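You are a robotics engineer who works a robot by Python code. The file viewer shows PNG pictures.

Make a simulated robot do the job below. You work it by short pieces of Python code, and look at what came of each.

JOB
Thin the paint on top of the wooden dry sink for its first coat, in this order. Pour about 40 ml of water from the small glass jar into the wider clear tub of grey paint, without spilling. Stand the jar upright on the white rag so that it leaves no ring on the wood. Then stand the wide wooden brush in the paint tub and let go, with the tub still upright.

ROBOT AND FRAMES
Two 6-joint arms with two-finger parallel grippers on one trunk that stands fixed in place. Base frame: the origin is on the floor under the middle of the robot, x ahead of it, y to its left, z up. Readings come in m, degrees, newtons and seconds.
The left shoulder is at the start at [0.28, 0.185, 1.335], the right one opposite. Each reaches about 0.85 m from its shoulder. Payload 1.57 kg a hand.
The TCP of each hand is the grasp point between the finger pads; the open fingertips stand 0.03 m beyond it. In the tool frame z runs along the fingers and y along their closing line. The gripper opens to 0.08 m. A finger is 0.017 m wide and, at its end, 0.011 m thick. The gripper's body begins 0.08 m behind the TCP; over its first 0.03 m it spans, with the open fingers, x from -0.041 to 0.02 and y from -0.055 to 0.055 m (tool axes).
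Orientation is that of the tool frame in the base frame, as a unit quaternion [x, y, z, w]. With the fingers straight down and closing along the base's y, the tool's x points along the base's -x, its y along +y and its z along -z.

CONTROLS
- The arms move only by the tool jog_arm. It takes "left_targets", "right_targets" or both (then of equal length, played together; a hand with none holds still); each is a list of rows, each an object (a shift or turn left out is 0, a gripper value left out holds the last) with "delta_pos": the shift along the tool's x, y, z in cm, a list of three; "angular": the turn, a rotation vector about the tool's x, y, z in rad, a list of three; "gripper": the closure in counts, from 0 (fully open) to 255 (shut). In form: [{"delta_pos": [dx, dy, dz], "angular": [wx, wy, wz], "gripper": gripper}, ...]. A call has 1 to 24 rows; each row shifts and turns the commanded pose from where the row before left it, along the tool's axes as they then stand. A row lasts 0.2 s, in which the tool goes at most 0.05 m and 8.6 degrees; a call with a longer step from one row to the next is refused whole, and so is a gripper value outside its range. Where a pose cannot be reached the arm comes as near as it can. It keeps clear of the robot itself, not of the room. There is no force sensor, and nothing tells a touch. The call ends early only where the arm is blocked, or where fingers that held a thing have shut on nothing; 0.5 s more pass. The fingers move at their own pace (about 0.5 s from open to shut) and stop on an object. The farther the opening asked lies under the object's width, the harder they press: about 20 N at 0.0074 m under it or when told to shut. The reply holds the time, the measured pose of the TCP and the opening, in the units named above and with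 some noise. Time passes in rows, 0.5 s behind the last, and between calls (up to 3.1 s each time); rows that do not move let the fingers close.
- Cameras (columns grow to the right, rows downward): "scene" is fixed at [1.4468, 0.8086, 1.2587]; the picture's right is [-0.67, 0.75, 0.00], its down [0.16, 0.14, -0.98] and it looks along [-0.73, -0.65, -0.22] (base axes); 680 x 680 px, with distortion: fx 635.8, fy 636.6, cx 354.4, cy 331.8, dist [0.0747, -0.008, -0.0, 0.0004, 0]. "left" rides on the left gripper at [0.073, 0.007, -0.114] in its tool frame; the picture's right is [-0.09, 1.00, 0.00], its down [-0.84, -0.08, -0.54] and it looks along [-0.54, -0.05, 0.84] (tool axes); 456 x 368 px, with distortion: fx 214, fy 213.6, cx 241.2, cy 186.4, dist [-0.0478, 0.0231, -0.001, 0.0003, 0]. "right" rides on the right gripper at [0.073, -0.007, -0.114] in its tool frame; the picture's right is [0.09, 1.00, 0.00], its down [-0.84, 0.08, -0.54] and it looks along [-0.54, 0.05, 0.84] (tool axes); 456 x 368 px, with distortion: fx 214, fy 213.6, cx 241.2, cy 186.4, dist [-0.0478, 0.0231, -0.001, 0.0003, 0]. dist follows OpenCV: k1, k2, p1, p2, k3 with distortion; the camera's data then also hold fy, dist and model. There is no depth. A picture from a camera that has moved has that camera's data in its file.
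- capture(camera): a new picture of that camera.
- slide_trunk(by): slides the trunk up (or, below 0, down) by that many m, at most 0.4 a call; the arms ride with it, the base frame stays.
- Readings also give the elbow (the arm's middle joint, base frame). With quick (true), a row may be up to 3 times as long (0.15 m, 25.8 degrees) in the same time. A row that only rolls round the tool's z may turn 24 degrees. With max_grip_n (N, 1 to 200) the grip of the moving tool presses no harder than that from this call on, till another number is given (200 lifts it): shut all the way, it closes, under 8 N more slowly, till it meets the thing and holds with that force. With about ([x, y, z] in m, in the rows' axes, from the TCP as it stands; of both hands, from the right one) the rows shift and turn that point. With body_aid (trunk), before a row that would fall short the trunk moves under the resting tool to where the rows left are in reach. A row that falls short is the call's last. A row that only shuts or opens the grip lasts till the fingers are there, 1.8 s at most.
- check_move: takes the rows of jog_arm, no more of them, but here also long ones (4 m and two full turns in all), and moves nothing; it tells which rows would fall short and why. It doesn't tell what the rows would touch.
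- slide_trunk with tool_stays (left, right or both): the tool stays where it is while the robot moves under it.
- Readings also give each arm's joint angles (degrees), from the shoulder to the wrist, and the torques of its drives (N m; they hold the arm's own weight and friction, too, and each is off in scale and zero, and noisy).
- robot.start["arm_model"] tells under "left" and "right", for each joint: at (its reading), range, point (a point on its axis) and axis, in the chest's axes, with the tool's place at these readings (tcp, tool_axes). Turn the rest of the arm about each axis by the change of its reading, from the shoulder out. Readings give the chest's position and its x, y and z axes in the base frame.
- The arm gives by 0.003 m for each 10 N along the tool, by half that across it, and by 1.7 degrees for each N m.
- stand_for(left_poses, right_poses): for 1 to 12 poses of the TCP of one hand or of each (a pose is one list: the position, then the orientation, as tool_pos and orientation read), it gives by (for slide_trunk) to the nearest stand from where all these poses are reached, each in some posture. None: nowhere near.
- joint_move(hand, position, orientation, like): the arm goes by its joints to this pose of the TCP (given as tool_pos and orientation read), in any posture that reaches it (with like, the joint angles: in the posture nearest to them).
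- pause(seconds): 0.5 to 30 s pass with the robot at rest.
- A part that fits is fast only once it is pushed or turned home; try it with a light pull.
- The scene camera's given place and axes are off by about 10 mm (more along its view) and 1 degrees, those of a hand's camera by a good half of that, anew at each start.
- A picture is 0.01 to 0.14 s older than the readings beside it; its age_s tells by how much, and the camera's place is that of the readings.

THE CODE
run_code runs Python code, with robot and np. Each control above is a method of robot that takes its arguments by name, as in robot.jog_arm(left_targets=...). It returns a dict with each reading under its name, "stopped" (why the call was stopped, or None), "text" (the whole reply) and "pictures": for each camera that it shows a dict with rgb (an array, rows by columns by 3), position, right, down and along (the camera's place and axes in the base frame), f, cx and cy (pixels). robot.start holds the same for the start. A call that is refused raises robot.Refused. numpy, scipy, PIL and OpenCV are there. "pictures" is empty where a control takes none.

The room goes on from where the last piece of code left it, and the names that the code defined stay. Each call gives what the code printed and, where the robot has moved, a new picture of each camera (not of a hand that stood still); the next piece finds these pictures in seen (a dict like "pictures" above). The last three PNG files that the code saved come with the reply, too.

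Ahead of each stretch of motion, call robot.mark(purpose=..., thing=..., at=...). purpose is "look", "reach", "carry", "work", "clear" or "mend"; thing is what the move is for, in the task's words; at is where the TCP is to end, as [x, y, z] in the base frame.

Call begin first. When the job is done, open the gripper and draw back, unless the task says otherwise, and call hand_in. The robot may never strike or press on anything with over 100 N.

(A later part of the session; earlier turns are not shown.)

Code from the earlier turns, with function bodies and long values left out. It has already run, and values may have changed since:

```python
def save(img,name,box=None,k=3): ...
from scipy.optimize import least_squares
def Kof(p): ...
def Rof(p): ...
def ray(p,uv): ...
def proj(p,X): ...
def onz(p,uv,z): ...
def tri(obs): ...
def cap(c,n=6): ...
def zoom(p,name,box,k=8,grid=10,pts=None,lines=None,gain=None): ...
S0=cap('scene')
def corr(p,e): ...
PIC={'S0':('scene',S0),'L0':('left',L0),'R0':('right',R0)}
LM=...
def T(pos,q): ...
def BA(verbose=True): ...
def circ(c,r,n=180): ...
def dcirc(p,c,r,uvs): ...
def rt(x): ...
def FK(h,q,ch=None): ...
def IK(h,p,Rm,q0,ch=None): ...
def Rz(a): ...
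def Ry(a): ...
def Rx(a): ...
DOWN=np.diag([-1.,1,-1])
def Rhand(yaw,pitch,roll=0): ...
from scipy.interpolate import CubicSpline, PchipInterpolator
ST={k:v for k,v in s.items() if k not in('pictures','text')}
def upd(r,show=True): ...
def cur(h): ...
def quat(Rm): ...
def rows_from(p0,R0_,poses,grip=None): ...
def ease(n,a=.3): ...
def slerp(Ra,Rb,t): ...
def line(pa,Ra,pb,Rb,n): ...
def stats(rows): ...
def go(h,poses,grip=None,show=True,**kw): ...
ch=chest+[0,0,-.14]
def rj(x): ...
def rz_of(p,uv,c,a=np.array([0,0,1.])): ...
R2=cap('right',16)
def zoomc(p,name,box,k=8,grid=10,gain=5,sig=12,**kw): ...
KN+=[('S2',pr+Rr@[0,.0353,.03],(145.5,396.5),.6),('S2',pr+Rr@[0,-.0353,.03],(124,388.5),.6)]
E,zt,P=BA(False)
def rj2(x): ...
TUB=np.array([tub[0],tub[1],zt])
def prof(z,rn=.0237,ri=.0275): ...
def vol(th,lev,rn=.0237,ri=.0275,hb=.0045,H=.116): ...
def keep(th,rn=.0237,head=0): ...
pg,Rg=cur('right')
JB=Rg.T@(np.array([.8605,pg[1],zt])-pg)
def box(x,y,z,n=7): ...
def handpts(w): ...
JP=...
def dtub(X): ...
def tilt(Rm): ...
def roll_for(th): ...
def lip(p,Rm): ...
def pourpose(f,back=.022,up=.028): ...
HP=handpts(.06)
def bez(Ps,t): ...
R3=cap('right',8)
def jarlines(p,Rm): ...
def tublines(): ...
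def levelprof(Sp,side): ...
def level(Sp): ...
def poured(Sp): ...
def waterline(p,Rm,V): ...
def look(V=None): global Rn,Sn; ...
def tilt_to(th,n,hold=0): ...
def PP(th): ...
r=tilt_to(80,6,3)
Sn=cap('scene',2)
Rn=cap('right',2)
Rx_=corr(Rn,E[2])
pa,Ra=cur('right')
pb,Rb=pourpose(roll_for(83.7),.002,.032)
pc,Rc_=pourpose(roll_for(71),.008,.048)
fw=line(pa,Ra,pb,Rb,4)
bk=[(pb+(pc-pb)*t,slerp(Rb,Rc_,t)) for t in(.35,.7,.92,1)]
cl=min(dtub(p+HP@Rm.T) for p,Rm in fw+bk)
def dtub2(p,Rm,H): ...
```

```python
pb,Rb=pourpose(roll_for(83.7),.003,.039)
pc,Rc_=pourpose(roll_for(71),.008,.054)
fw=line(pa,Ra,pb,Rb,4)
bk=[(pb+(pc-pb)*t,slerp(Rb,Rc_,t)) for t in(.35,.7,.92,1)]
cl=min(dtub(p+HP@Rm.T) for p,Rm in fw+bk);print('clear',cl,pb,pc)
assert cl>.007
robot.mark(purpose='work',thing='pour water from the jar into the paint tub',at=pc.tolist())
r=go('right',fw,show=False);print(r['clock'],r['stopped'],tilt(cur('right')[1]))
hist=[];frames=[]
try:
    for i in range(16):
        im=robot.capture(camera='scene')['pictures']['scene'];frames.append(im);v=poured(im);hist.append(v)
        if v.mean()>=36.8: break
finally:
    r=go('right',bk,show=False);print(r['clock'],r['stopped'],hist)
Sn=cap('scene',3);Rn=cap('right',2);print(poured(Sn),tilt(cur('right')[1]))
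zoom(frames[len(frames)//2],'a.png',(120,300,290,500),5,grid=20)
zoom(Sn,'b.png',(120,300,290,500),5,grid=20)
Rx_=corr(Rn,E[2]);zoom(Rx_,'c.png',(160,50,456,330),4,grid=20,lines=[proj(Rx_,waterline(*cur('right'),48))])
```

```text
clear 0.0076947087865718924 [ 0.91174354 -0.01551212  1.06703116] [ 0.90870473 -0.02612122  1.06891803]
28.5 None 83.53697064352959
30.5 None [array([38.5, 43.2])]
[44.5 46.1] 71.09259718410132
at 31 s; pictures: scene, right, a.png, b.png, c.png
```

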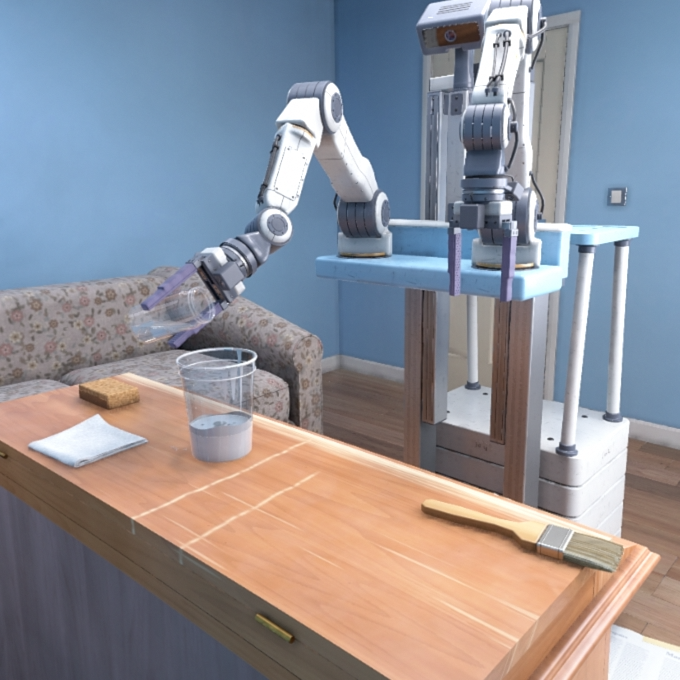

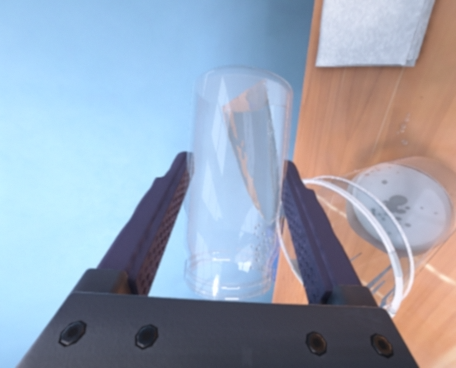

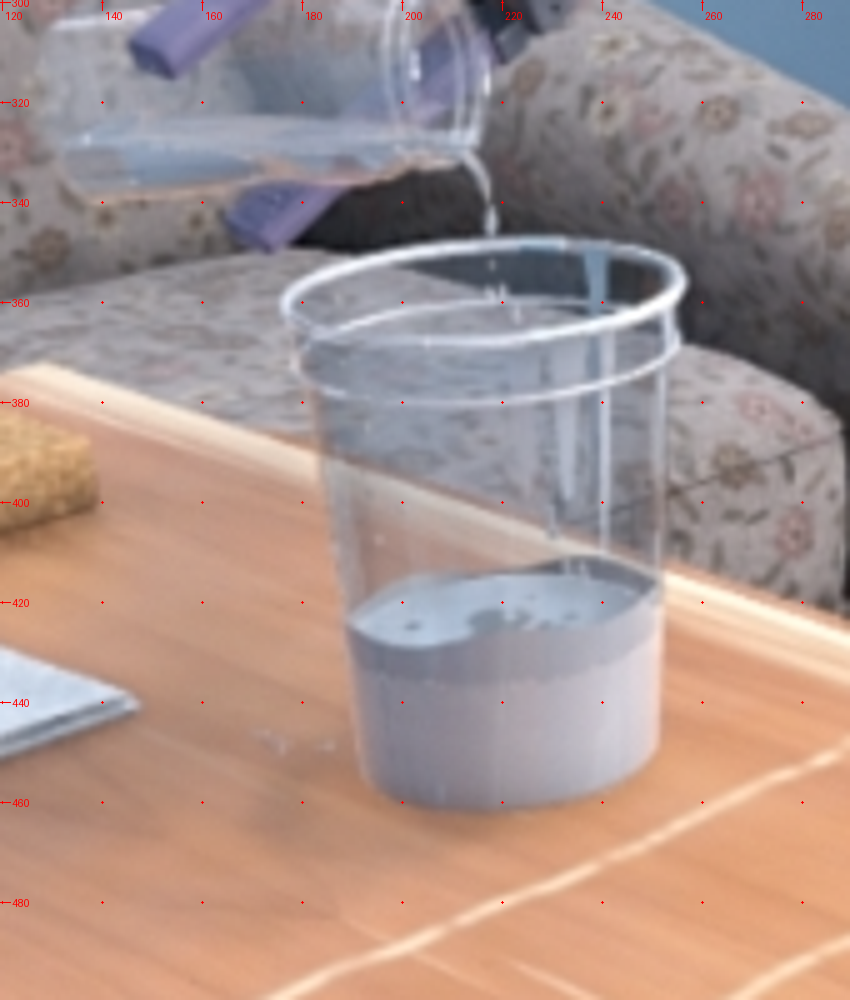

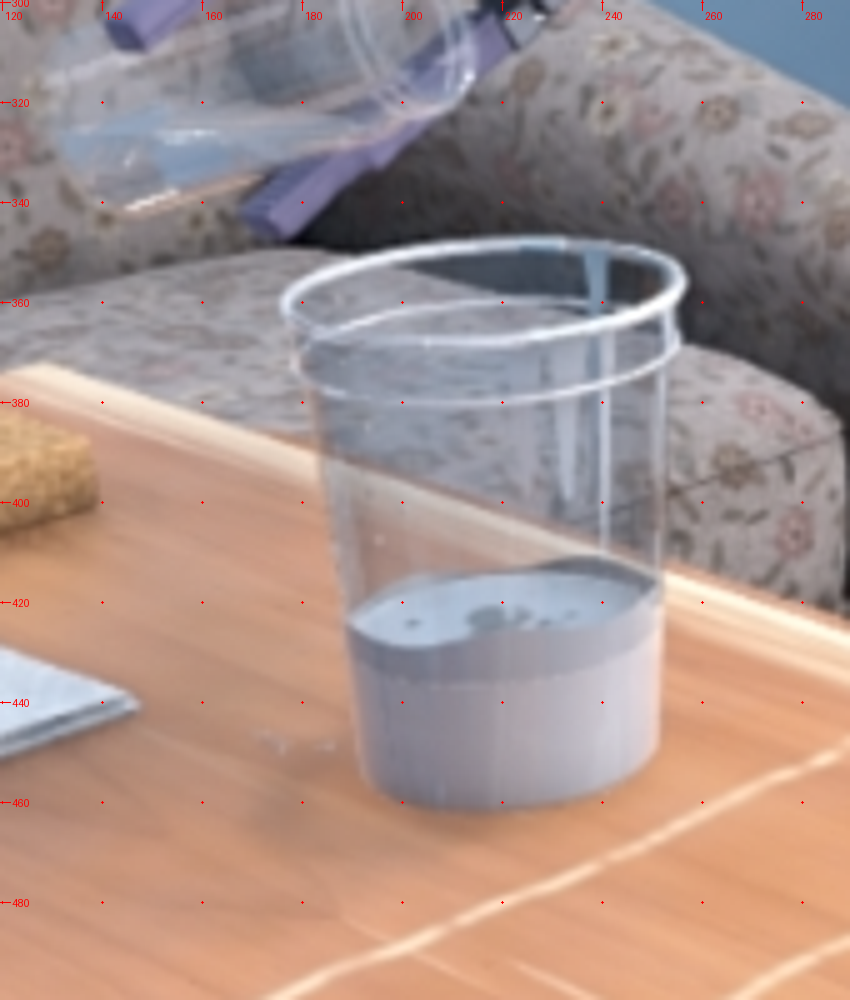

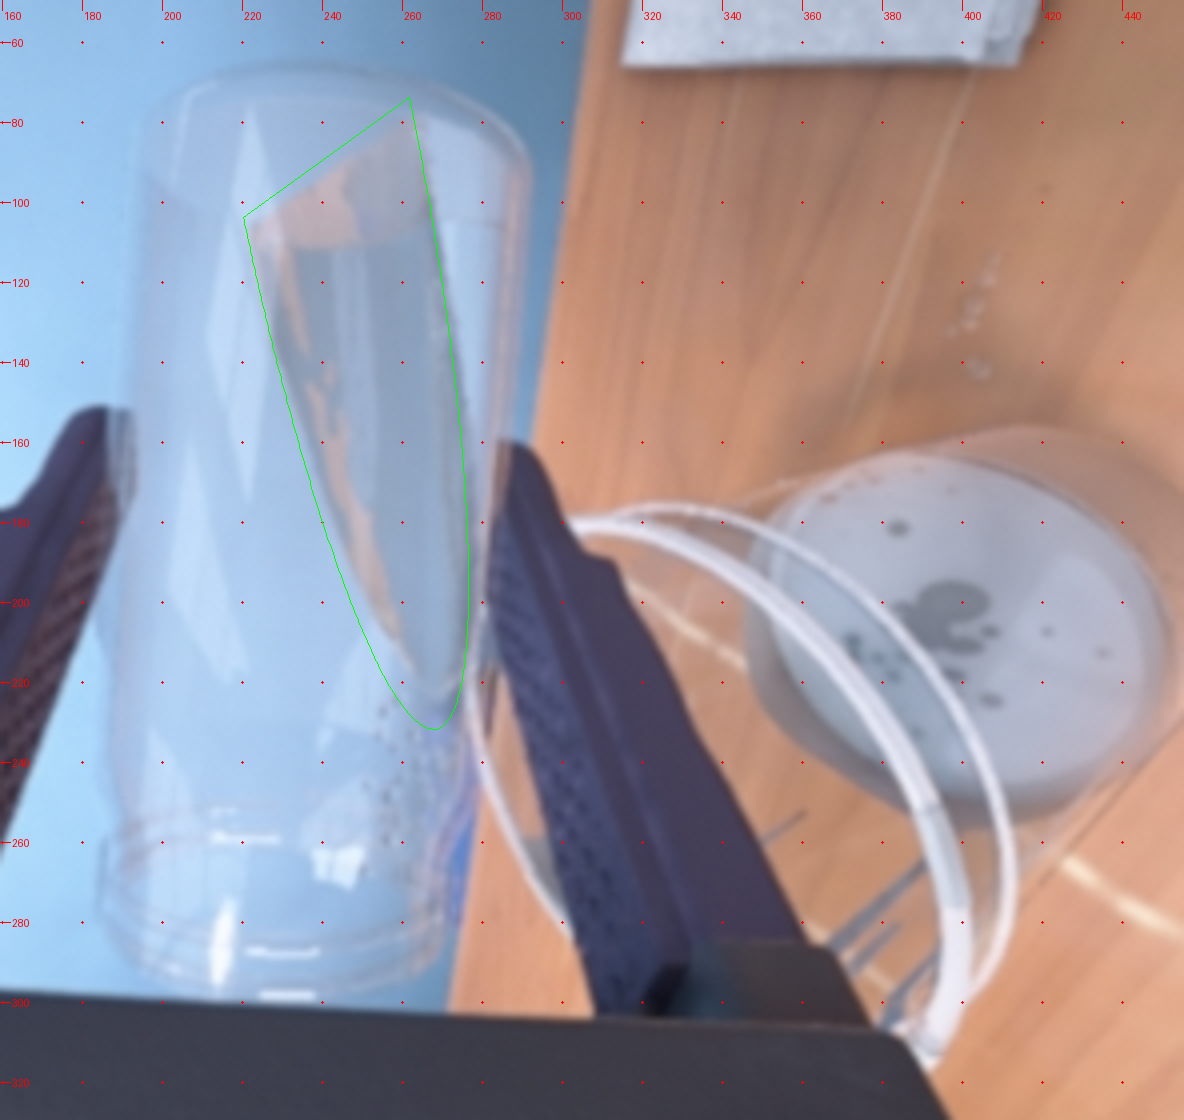

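```python
Sn=cap('scene',4);print(poured(Sn))
R3c=corr(R3,E[2]);R2c=corr(R2,E[2]);S=corr(S0,E[0])
print(onz(R3c,(305.5,72),zt+.005),onz(R3c,(404.5,72),zt+.002))
for u in(290,300):
    b=onz(R2c,(u,127.8+(u-290)*.07),zt);o,d=ray(R2c,(u,133+(u-290)*.07));print(b,(o+d*(b[0]-o[0])/d[0])[2]-zt)
for uvb,uvt in[((110,455),(109,450.3)),((125,449.3),(124,445)),((85,464.7),(84,457.5))]:
    b=onz(S,uvb,zt);o,d=ray(S,uvt);print(b,(o+d*(b[1]-o[1])/d[1])[2]-zt)
PR=np.array([.994,-.147,pg[2]+.0055])
pa,Ra=cur('right');n=24;tt=np.arange(1,n+1)/n
tp=PchipInterpolator([0,.1,.4,.7,.9,1],[0,.06,.42,.83,.975,1])(tt)
tr=PchipInterpolator([0,.08,.3,.52,.63,1],[0,.07,.52,.93,1,1])(tt)
path=[(bez([pa,pa+[.03,-.08,.005],PR+[0,0,.11],PR],a),slerp(Ra,Rg,b)) for a,b in zip(tp,tr)]
for p,Rm in path: print(p.round(3),round(tilt(Rm),1),'hand %.3f jar %.3f'%(dtub(p+HP@Rm.T),dtub(p+JP@Rm.T)))
rows=rows_from(pa,Ra,path);print(stats(rows));print(robot.check_move(right_targets=rows)['text'])
```

```text
[44.3 46.1]
[ 1.05207466 -0.07942117  0.86252019] [ 0.92930311 -0.08570406  0.85952019]
[ 0.94888422 -0.14567763  0.85752019] 0.0052891624479186605
[ 0.94764081 -0.13558064  0.85752019] 0.005275196205120514
[ 0.99797118 -0.08281365  0.85752019] 0.00789881823454508
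[ 0.97240395 -0.08497046  0.85752019] 0.007430901235406462
[ 1.03847362 -0.07877141  0.85752019] 0.01139613714574117
[ 0.911 -0.031  1.07 ] 69.1 hand 0.014 jar 0.033
[ 0.914 -0.037  1.07 ] 66.1 hand 0.017 jar 0.035
[ 0.917 -0.045  1.07 ] 61.8 hand 0.021 jar 0.038
[ 0.921 -0.053  1.07 ] 56.1 hand 0.028 jar 0.042
[ 0.926 -0.063  1.068] 49.4 hand 0.033 jar 0.048
[ 0.932 -0.073  1.066] 42.6 hand 0.038 jar 0.054
[ 0.938 -0.083  1.063] 36.1 hand 0.044 jar 0.061
[ 0.944 -0.093  1.059] 30.0 hand 0.050 jar 0.068
[ 0.951 -0.101  1.054] 23.4 hand 0.055 jar 0.075
[ 0.957 -0.109  1.048] 17.0 hand 0.060 jar 0.081
[ 0.963 -0.117  1.04 ] 11.2 hand 0.063 jar 0.088
[ 0.969 -0.124  1.031] 6.7 hand 0.063 jar 0.095
[ 0.975 -0.13   1.02 ] 3.7 hand 0.062 jar 0.102
[ 0.98  -0.135  1.008] 1.2 hand 0.063 jar 0.109
[ 0.985 -0.139  0.996] 0.0 hand 0.064 jar 0.114
[ 0.988 -0.142  0.984] 0.0 hand 0.064 jar 0.118
[ 0.99  -0.144  0.973] 0.0 hand 0.065 jar 0.121
[ 0.992 -0.145  0.963] 0.0 hand 0.067 jar 0.124
[ 0.993 -0.146  0.953] 0.0 hand 0.069 jar 0.127
[ 0.993 -0.147  0.944] 0.0 hand 0.070 jar 0.129
[ 0.994 -0.147  0.936] 0.0 hand 0.071 jar 0.130
[ 0.994 -0.147  0.931] 0.0 hand 0.072 jar 0.130
[ 0.994 -0.147  0.927] 0.0 hand 0.072 jar 0.131
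[ 0.994 -0.147  0.925] 0.0 hand 0.073 jar 0.131
n=24 max step 1.4 cm 8.2 deg
every row is in reach
at 31 s; pictures: scene
```

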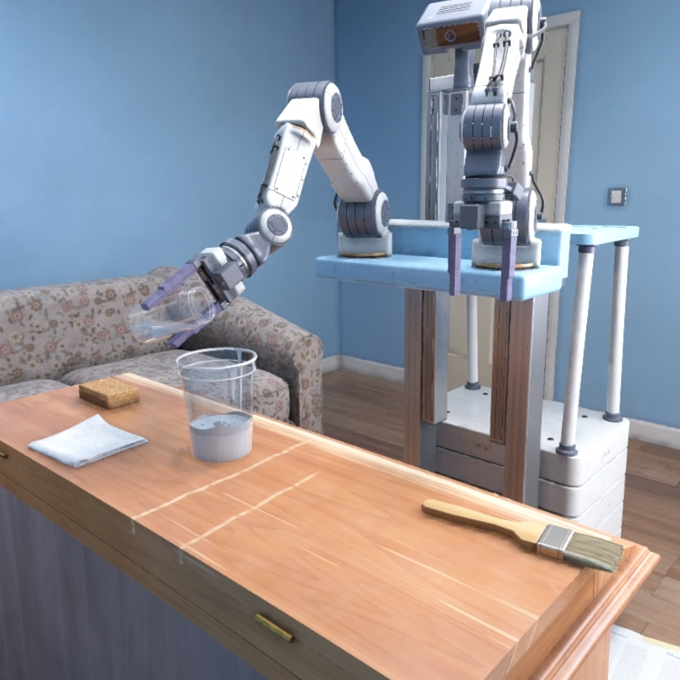

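```python
PR=np.array([.994,-.147,pg[2]+.006])
path=[(bez([pa,pa+[.03,-.08,.005],PR+[0,0,.11],PR],a),slerp(Ra,Rg,b)) for a,b in zip(tp,tr)]
robot.mark(purpose='carry',thing='small glass jar, onto the white rag',at=PR.tolist())
r=go('right',path)
S4=cap('scene',4);R4=cap('right',6)
zoom(S4,'a.png',(10,350,190,480),7,grid=10)
zoom(R4,'b.png',(130,40,350,200),6,grid=10,gain=1.5)
```

```text
clock: 36.3
left_tool_pos: [0.5551, 0.2897, 1.1106]
left_orientation: [0.0, 1.0, -0.001, -0.001]
left_width: 0.0801
left_joint angles: [20.8, 5.2, 0.0, 130.5, 0.0, 44.3, -20.9]
left_joint torques: [0.05, -8.87, -0.06, -5.83, 0.03, 0.04, 0.0]
left_elbow: [0.3423, 0.2054, 1.5187]
right_tool_pos: [0.9918, -0.1473, 0.9245]
right_orientation: [0.002, 0.865, -0.001, 0.501]
right_width: 0.0595
right_joint angles: [-4.2, 73.2, 0.0, 72.4, 8.7, -25.9, -5.6]
right_joint torques: [-0.19, -25.33, -0.95, -7.22, -0.07, -1.51, 0.08]
right_elbow: [0.6044, -0.1627, 1.2562]
right joints allow a turn about the tool's z of: [180.0, -160.0]
trunk travel left (down, up): [-0.79, 0.2]
chest position: [0.2801, 0.0002, 1.1955]
chest axes: [[1.0, 0.0, -0.0002], [0.0, 1.0, 0.0], [0.0002, 0.0, 1.0]]
at 36 s; pictures: scene, right, a.png, b.png
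```

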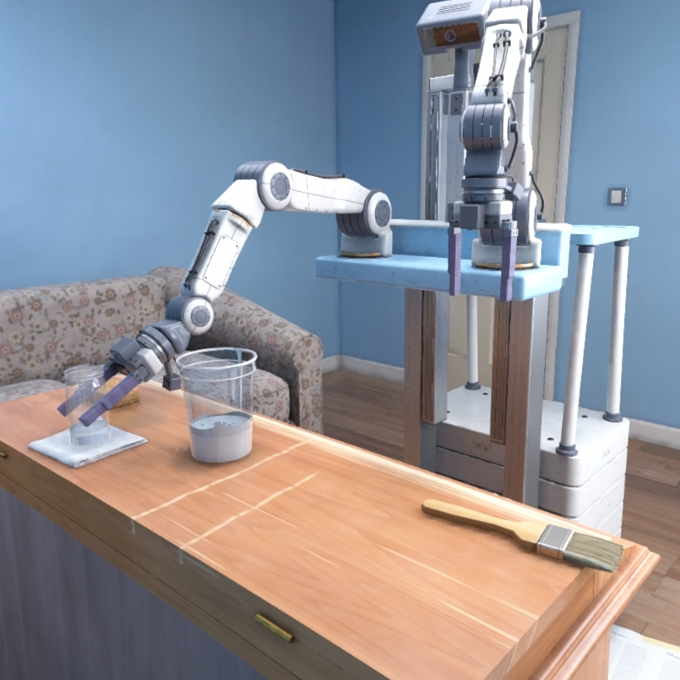

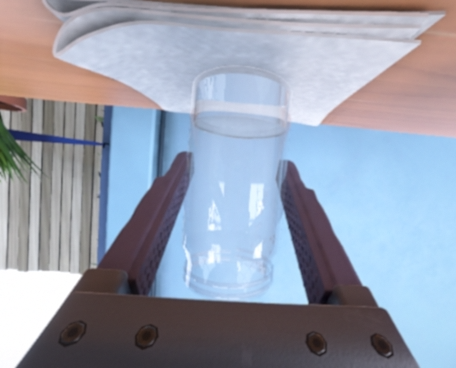

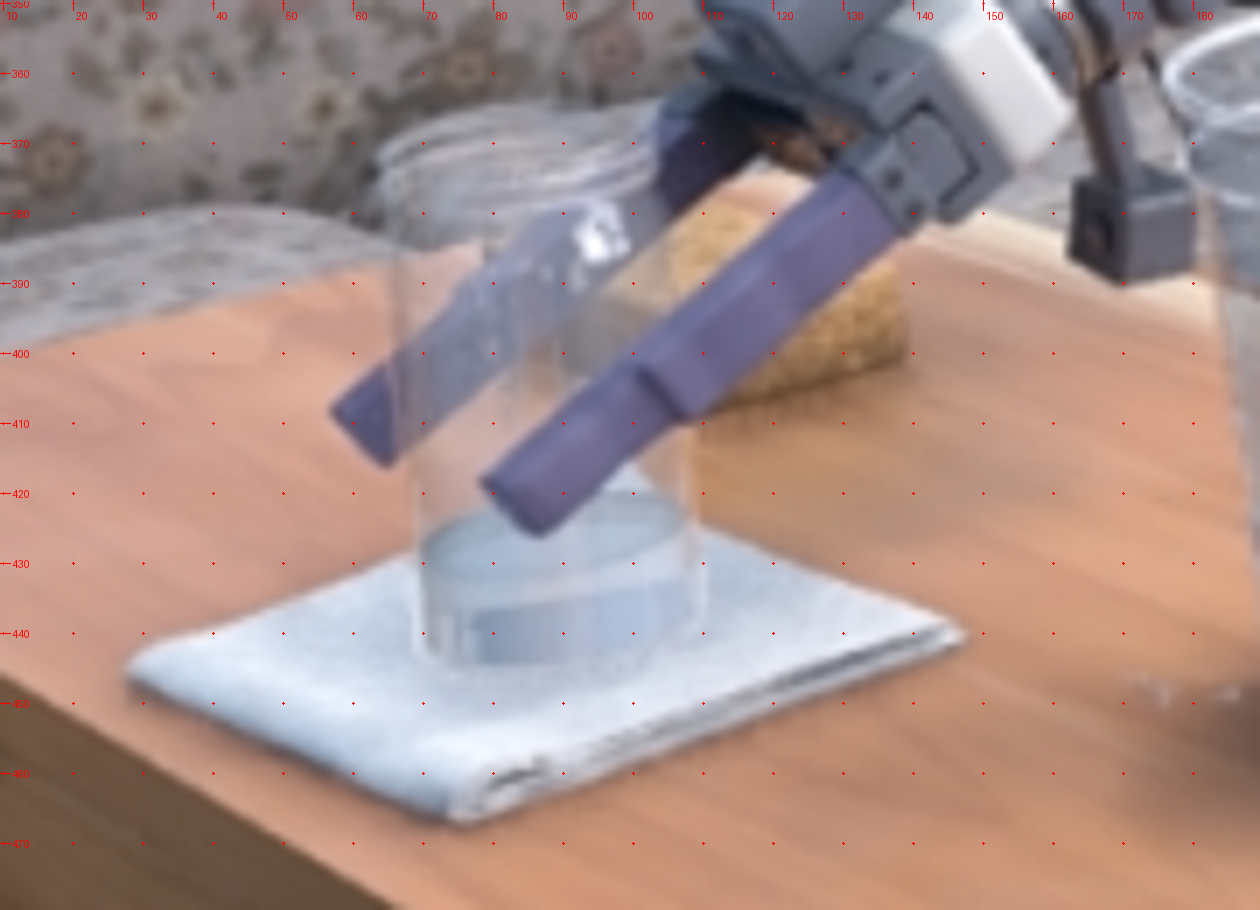

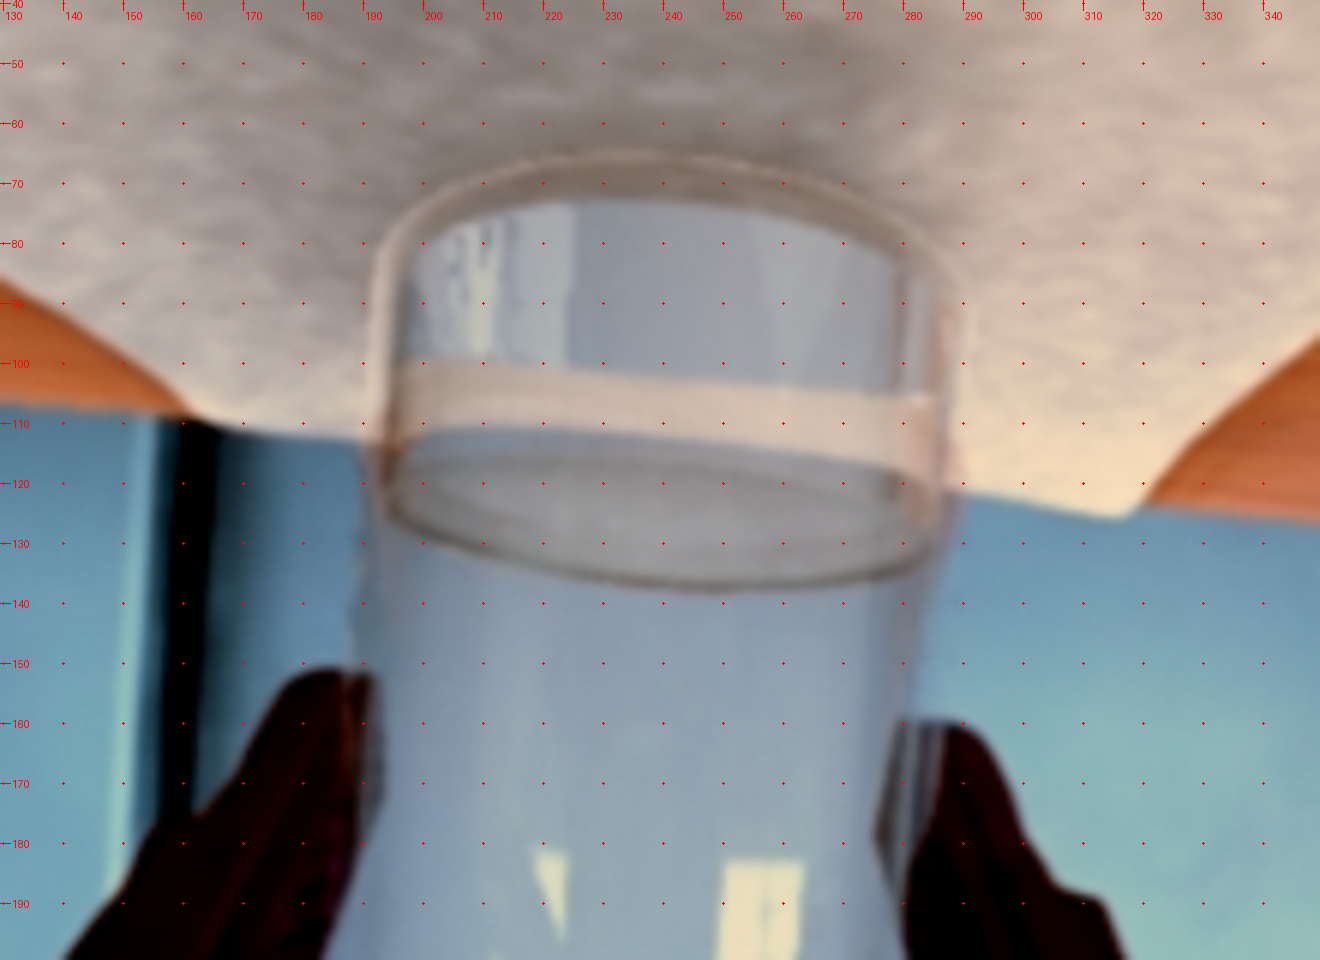

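```python
p4,Rm4=cur('right');R4c=corr(R4,E[2])
def lev(Rc,p,Rm,uvs):
    b=p+Rm@JB
    o=least_squares(lambda x:dcirc(Rc,(b[0]+x[0]-1,b[1]+x[1]-1,b[2]+x[2]),.0275,uvs),[1,1,.03],diff_step=3e-4);return o.x-[1,1,0],np.round(o.fun,1)
a=lev(R2c,pg,Rg,[(191.3,151),(283.3,158.5),(215,148.7),(240,150.8),(260,153.2),(210,156.2),(240,159.3),(265,160.7)])
b=lev(R4c,p4,Rm4,[(193,122.5),(285.3,130),(215,115.7),(240,116.3),(260,118.7),(210,132.3),(240,137),(265,137)])
print(a,b,(a[0][2]-b[0][2])*np.pi*.0275**2*1e6)
r=upd(robot.jog_arm(right_targets=[{'delta_pos':(Rm4.T@[0,0,-.125]).tolist()}]*2),False)
print(r['right_tool_pos'],r['right_joint torques'],r['stopped'])
```

```text
(array([0.000856  , 0.00062064, 0.04180667]), array([-0. , -0.1, -0.3,  0.3,  0.4,  0.1,  0.4,  0.2])) (array([ 0.00117819, -0.00130821,  0.02411508]), array([ 0.1,  0.1, -0. ,  0.1, -0.3, -0.2, -0.2,  0.1])) 42.0322000441653
[0.9927, -0.1482, 0.923] [-0.25, -24.27, -0.95, -6.61, -0.02, -1.25, 0.06] None
at 37 s; pictures: scene
```

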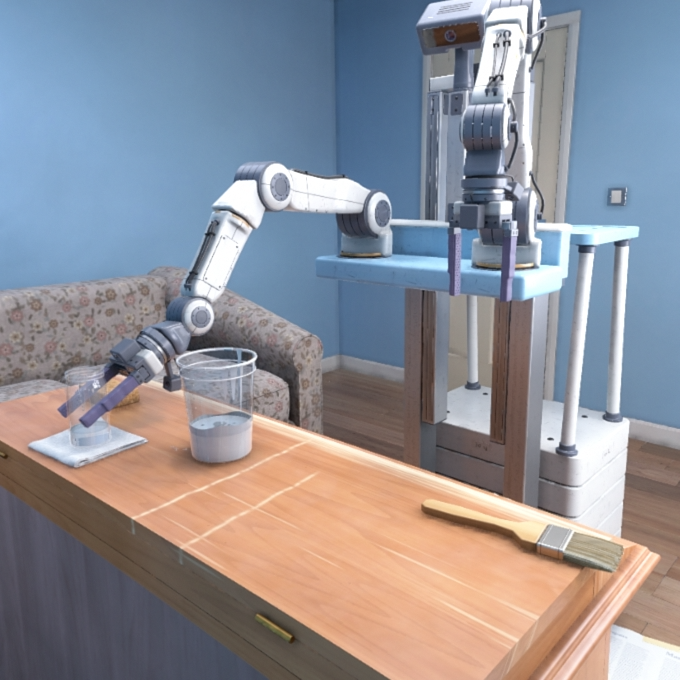

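```python
pa,Ra=cur('right');pend=np.array([.75,-.19,1.05]);Rend=Rhand(12,30)
n=12;tp=ease(n,.35)
path=[(pa,Ra)]+[(bez([pa,pa-.1*Ra[:,2],pa-.19*Ra[:,2],pend],a),slerp(Ra,Rend,np.clip((a-.3)/.7,0,1))) for a in tp]
rows=rows_from(pa,Ra,path,0);print(stats(rows),min(dtub(p+handpts(.08)@Rm.T) for p,Rm in path),IK('right',pend,Rend,ST['right_joint angles'],ch))
robot.mark(purpose='clear',thing='small glass jar',at=pend.tolist())
r=go('right',path,0)
S5=cap('scene',4);R5=cap('right',4)
zoom(S5,'a.png',(10,335,280,480),5,grid=20);print(poured(S5))
```

```text
n=13 max step 3.6 cm 2.2 deg 0.06876555709600699 (array([  9.37177892,  33.96332691,   0.        , 139.04810853,
       -23.12069444, -53.52304218,   3.15918926]), 6.1737319027778395e-15)
clock: 40.3
left_tool_pos: [0.555, 0.2896, 1.1107]
left_orientation: [0.0, 1.0, -0.001, -0.001]
left_width: 0.0801
left_joint angles: [20.8, 5.2, 0.0, 130.5, 0.0, 44.3, -20.9]
left_joint torques: [0.15, -9.24, 0.1, -5.79, 0.01, 0.02, 0.0]
left_elbow: [0.3423, 0.2054, 1.5187]
right_tool_pos: [0.75, -0.1887, 1.0525]
right_orientation: [-0.09, 0.862, 0.054, 0.495]
right_width: 0.0799
right_joint angles: [9.1, 33.5, 0.0, 139.1, -23.1, -52.8, 3.7]
right_joint torques: [-0.23, -15.2, -0.78, -2.98, 0.02, -1.02, 0.08]
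right_elbow: [0.4881, -0.2177, 1.4484]
right joints allow a turn about the tool's z of: [170.0, -170.0]
trunk travel left (down, up): [-0.79, 0.2]
chest position: [0.28, 0.0002, 1.1956]
chest axes: [[1.0, 0.0, -0.0001], [0.0, 1.0, 0.0], [0.0001, 0.0, 1.0]]
[37.7 37.6]
at 40 s; pictures: scene, right, a.png
```

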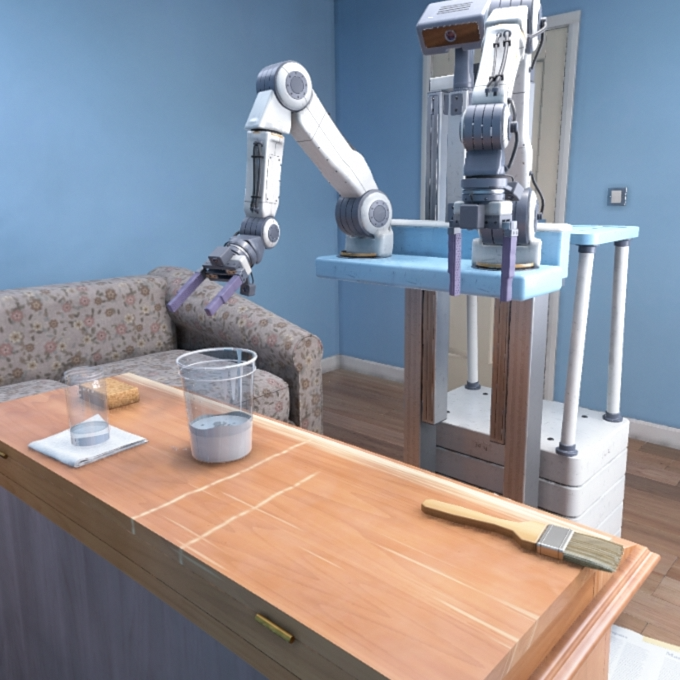

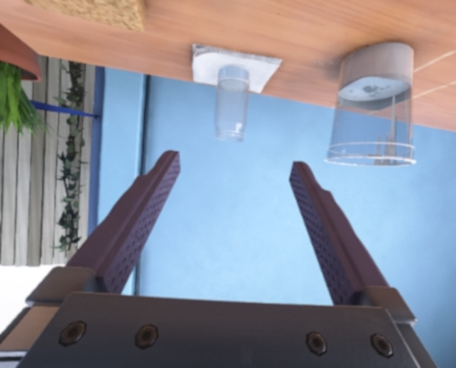

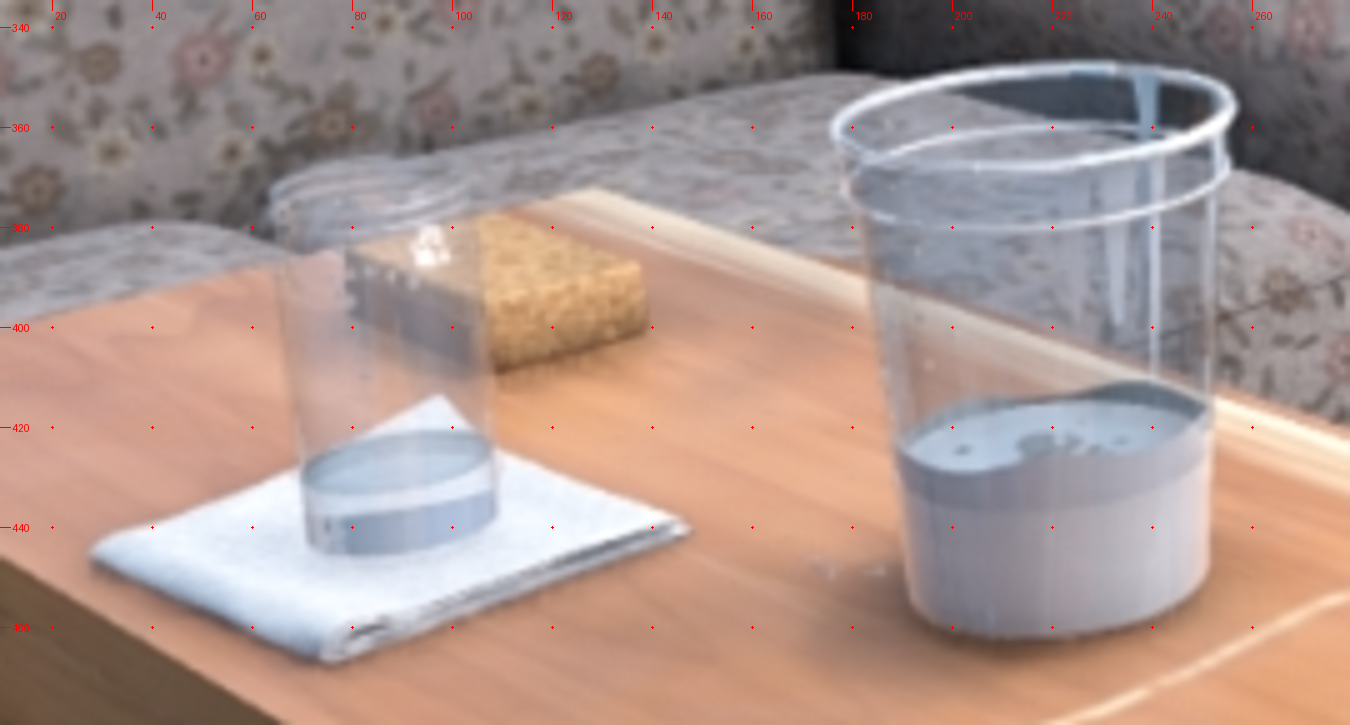

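```python
hE=P['hEnd'].copy();bt=(P['brN']+P['brF'])/2;fm=(P['feNL']+P['feFL'])/2
bd=(bt-hE)*[1,1,0];BL=np.linalg.norm(bd);bd/=BL;yawb=np.degrees(np.arctan2(-bd[0],bd[1]));print(hE,bt,fm,BL,yawb)
AL=12
RB=Rz(yawb)@Rx(AL)@Rz(-90)@DOWN
tipc=np.r_[(hE+bd*.038)[:2],zt+.0035];PB=tipc-.03*RB[:,2];PBpre=PB-.04*RB[:,2]
pa,Ra=cur('left');n=16
tp=ease(n,.3);tr=np.r_[ease(14,.25),1,1]
path=[(bez([pa,PBpre-.11*RB[:,2],PBpre],a),slerp(Ra,RB,b)) for a,b in zip(tp,tr)]
grip=[0]*5+[100]*11
rows=rows_from(pa,Ra,path,grip);print(stats(rows));t=robot.check_move(left_targets=rows)['text'];print(t)
assert 'every row is in reach' in t
robot.mark(purpose='reach',thing='wide wooden brush',at=PB.tolist())
r=go('left',path,grip)
S6=cap('scene',4);L6=cap('left',6);Lx=corr(L6,E[1]);Sx=corr(S6,E[0]);pl,Rl=cur('left');w=ST['left_width']
pts=[P[k] for k in('hEnd','brN','brF','feNR','feNL','feFL')]+[tipc]
zoom(Lx,'a.png',(140,0,340,260),5,pts=proj(Lx,pts))
zoom(Sx,'b.png',(400,420,640,590),6,pts=proj(Sx,pts+[pl+Rl@[0,sg*(w/2+.0055),.03] for sg in(1,-1)]))
```

```text
[0.82885539 0.37703222 0.86590211] [0.79349938 0.60197331 0.86501131] [0.80150255 0.55022347 0.86808094] 0.22770274583078925 8.932609461495009
n=16 max step 4.1 cm 7.8 deg
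every row is in reach
clock: 43.9
left_tool_pos: [0.8242, 0.4005, 0.9306]
left_orientation: [0.648, 0.755, 0.07, -0.078]
left_width: 0.0488
left_joint angles: [17.0, 67.4, 0.0, 57.7, -14.7, 53.8, -89.6]
left_joint torques: [-0.27, -24.01, -0.04, -6.51, -0.33, -0.03, 0.04]
left_elbow: [0.5826, 0.2784, 1.2878]
right_tool_pos: [0.7502, -0.1885, 1.0522]
right_orientation: [-0.089, 0.863, 0.053, 0.494]
right_width: 0.0799
right_joint angles: [9.0, 33.5, 0.0, 139.1, -23.0, -52.8, 3.7]
right_joint torques: [-0.3, -14.55, -0.84, -2.84, 0.09, -1.13, 0.04]
right_elbow: [0.49, -0.2156, 1.4476]
left joints allow a turn about the tool's z of: [80.0, -260.0]
trunk travel left (down, up): [-0.79, 0.2]
chest position: [0.28, 0.0002, 1.1956]
chest axes: [[1.0, 0.0, -0.0001], [0.0, 1.0, 0.0], [0.0001, 0.0, 1.0]]
at 44 s; pictures: scene, left, a.png, b.png
```

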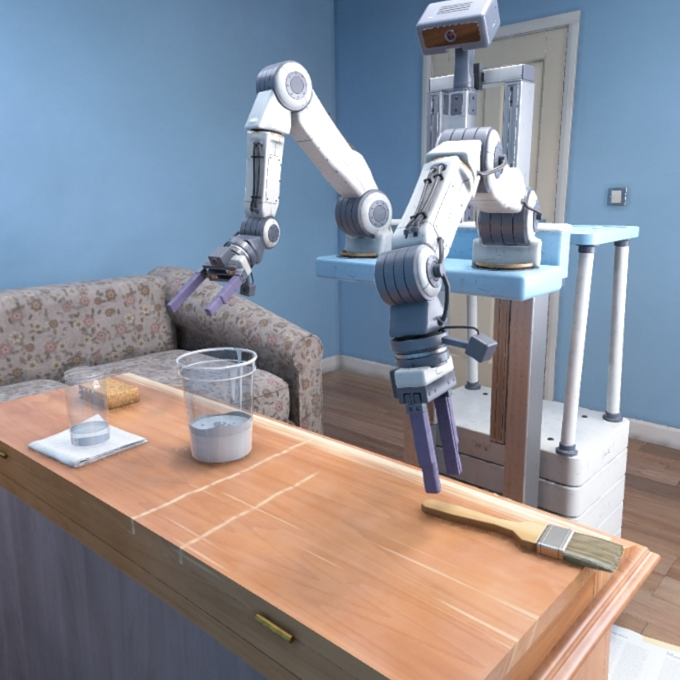

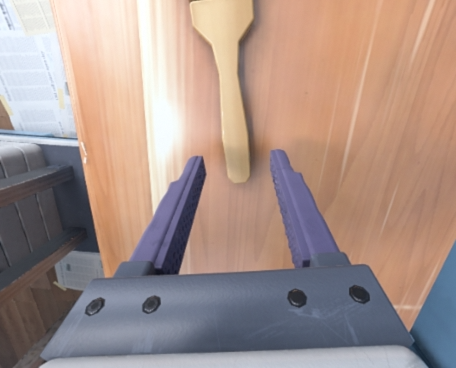

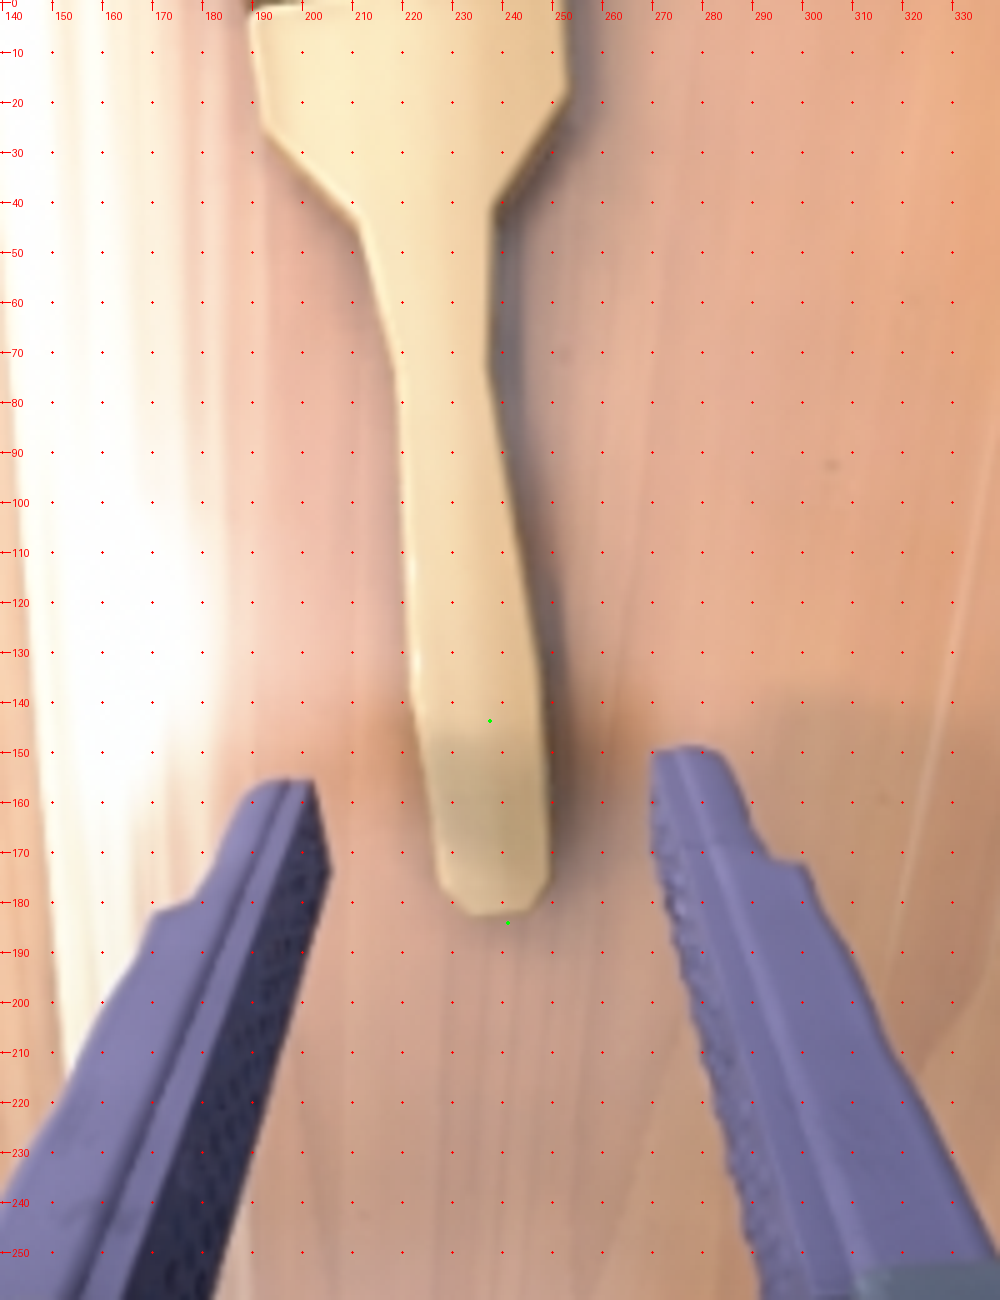

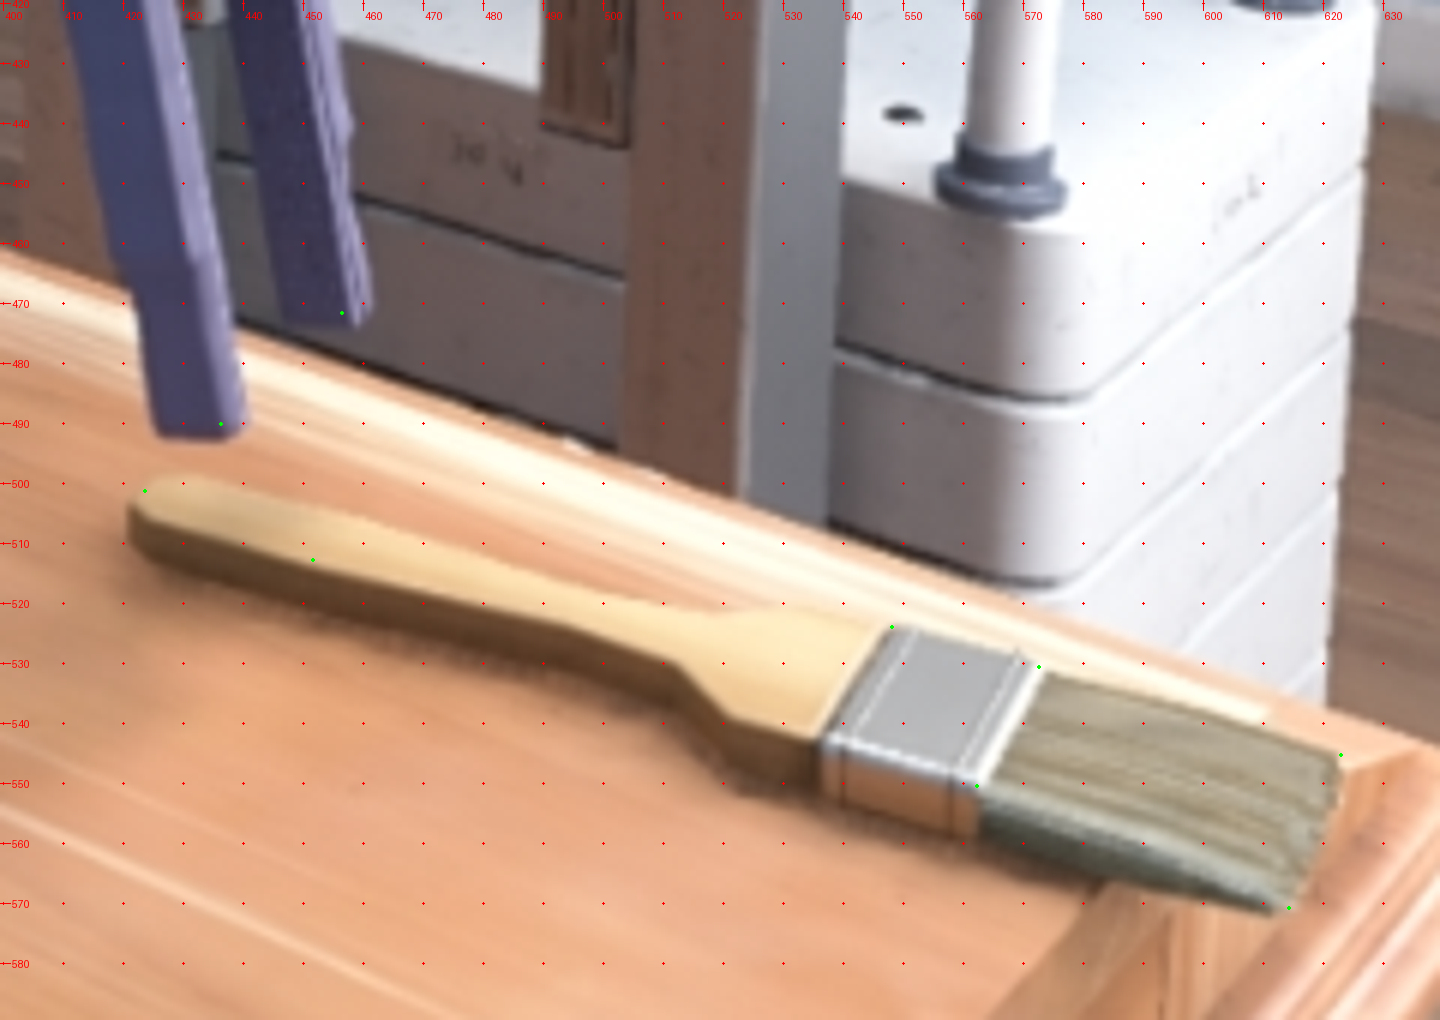

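```python
PIC.update({'S6':('scene',S6),'L6':('left',L6),'S4':('scene',S4),'R3':('right',R3)})
KN+=[('S6',pl+Rl@[0,w/2+.0055,.03],(432.7,490.8),.5),('S6',pl+Rl@[0,-w/2-.0055,.03],(454,471.7),.5),
('S4',p4+Rm4@[0,.0353,.03],(83.3,422.3),.8),('S4',p4+Rm4@[0,-.0353,.03],(61,412.3),.8)]
LM['hEnd'][1].append(('L6',(239.5,182),.7))
LM['sh1']=(None,[('L6',(253.5,18.5),.8),('S6',(521.3,539),.7)])
LM['sh2']=(None,[('L6',(238.5,41),.8),('S6',(512.3,529.7),.7)])
LM['sh3']=(None,[('L6',(237.3,73),1.5),('S6',(493,523.5),1.5)])
LM['ragNL'][1].append(('R3',(404.5,72),1));LM['ragFL'][1].append(('R3',(305.5,72),1))
E2,zt2,P2=BA(False);print(E2.round(4),zt2)
for k in('hEnd','sh1','sh2','sh3','brN','brF','feNL','feFL'): print(k,P2[k].round(4))
Sx=corr(S6,E2[0]);Lx=corr(L6,E2[1])
for n_,X,uv,sg in KN:
    if n_[0]=='S': print(n_,(proj(Sx,X)[0]-uv).round(1))
zh=P2['hEnd'][2]
for a_,b_ in[((227.5,175),(249.3,175)),((225,158),(249,156)),((221.8,137),(247.8,135)),((220.8,118),(244.7,116)),((218.7,76),(237.3,73))]:
    A_,B_=onz(Lx,a_,zh),onz(Lx,b_,zh);print(((A_+B_)/2).round(4),np.linalg.norm(A_-B_).round(4))
# bottom edge of ferrule under its top corner -> local table height
o,d=ray(Sx,(562,559.3));X=P2['feFL'];t=np.linalg.lstsq(d[:2,None],(X-o)[:2],rcond=None)[0];print('ferrule bottom',o+d*t)
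o,d=ray(Sx,(451,519.3));X=onz(Lx,(248,140),zh);t=(X[0]-o[0])/d[0];print('handle bottom',o+d*t);o,d=ray(Sx,(451,512.6));print('handle top',o+d*(X[0]-o[0])/d[0])
```

```text
[[ 0.0015  0.003   0.0126 -0.0056  0.0079  0.0106]
 [ 0.0016  0.001  -0.0026  0.0049  0.0084 -0.005 ]
 [ 0.0042 -0.0027  0.0066 -0.0014  0.0023 -0.0028]] 0.8573717624715648
hEnd [0.8275 0.3788 0.8655]
sh1 [0.8289 0.5118 0.8677]
sh2 [0.8187 0.496  0.8686]
sh3 [0.8195 0.4731 0.8682]
brN [0.7636 0.5984 0.8658]
brF [0.8173 0.6082 0.8656]
feNL [0.7752 0.5475 0.8685]
feFL [0.8224 0.5558 0.8689]
S0 [ 1.1 -0.1]
S0 [ 1.1 -0.2]
S0 [-0.8 -0.2]
S0 [-1.1  0.1]
S1 [-0.3 -0.5]
S1 [-1.2  0. ]
S1 [-1.4  1. ]
S2 [-0.5 -0.4]
S2 [-0.6 -0.3]
S6 [ 1. -0.]
S6 [0.3 0.5]
S4 [-0.  -0.5]
S4 [ 0.4 -0.7]
[0.826  0.386  0.8655] 0.0209
[0.8235 0.4034 0.8655] 0.0224
[0.8203 0.4225 0.8655] 0.0235
[0.8175 0.4388 0.8655] 0.021
[0.8115 0.4722 0.8655] 0.0155
ferrule bottom [0.82225313 0.55607256 0.8586346 ]
handle bottom [0.83243485 0.42299512 0.8604104 ]
handle top [0.83243485 0.42280309 0.86909072]
at 44 s; pictures: none, as the robot has not moved
```

```python
E_old=E.copy()
tipc=np.array([.821,.418,.8617]);PB=tipc-.03*RB[:,2]
robot.mark(purpose='reach',thing='wide wooden brush',at=PB.tolist())
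r=go('left',line(*cur('left'),PB,RB,5)+[(PB,RB)]*2,[100]*6+[255])
S7=cap('scene',3);L7=cap('left',4);ST7=dict(ST)
zoom(L7,'a.png',(140,0,340,260),4,grid=20)
zoom(S7,'b.png',(400,440,640,590),6,grid=20)
```

```text
clock: 46.1
left_tool_pos: [0.8233, 0.4118, 0.8907]
left_orientation: [0.644, 0.758, 0.066, -0.079]
left_width: 0.0211
left_joint angles: [18.2, 73.4, 0.0, 52.8, -14.8, 52.9, -90.1]
left_joint torques: [0.53, -23.69, -0.04, -6.36, -0.2, 0.01, -0.03]
left_elbow: [0.5881, 0.2874, 1.2556]
right_tool_pos: [0.7501, -0.1886, 1.0522]
right_orientation: [-0.09, 0.863, 0.054, 0.494]
right_width: 0.0799
right_joint angles: [9.0, 33.5, 0.0, 139.1, -23.0, -52.8, 3.7]
right_joint torques: [-0.31, -14.73, -0.69, -2.86, 0.07, -1.12, 0.06]
right_elbow: [0.49, -0.2156, 1.4476]
left joints allow a turn about the tool's z of: [80.0, -260.0]
trunk travel left (down, up): [-0.79, 0.2]
chest position: [0.28, 0.0002, 1.1956]
chest axes: [[1.0, 0.0, -0.0001], [0.0, 1.0, 0.0], [0.0001, 0.0, 1.0]]
at 46 s; pictures: scene, left, a.png, b.png
```

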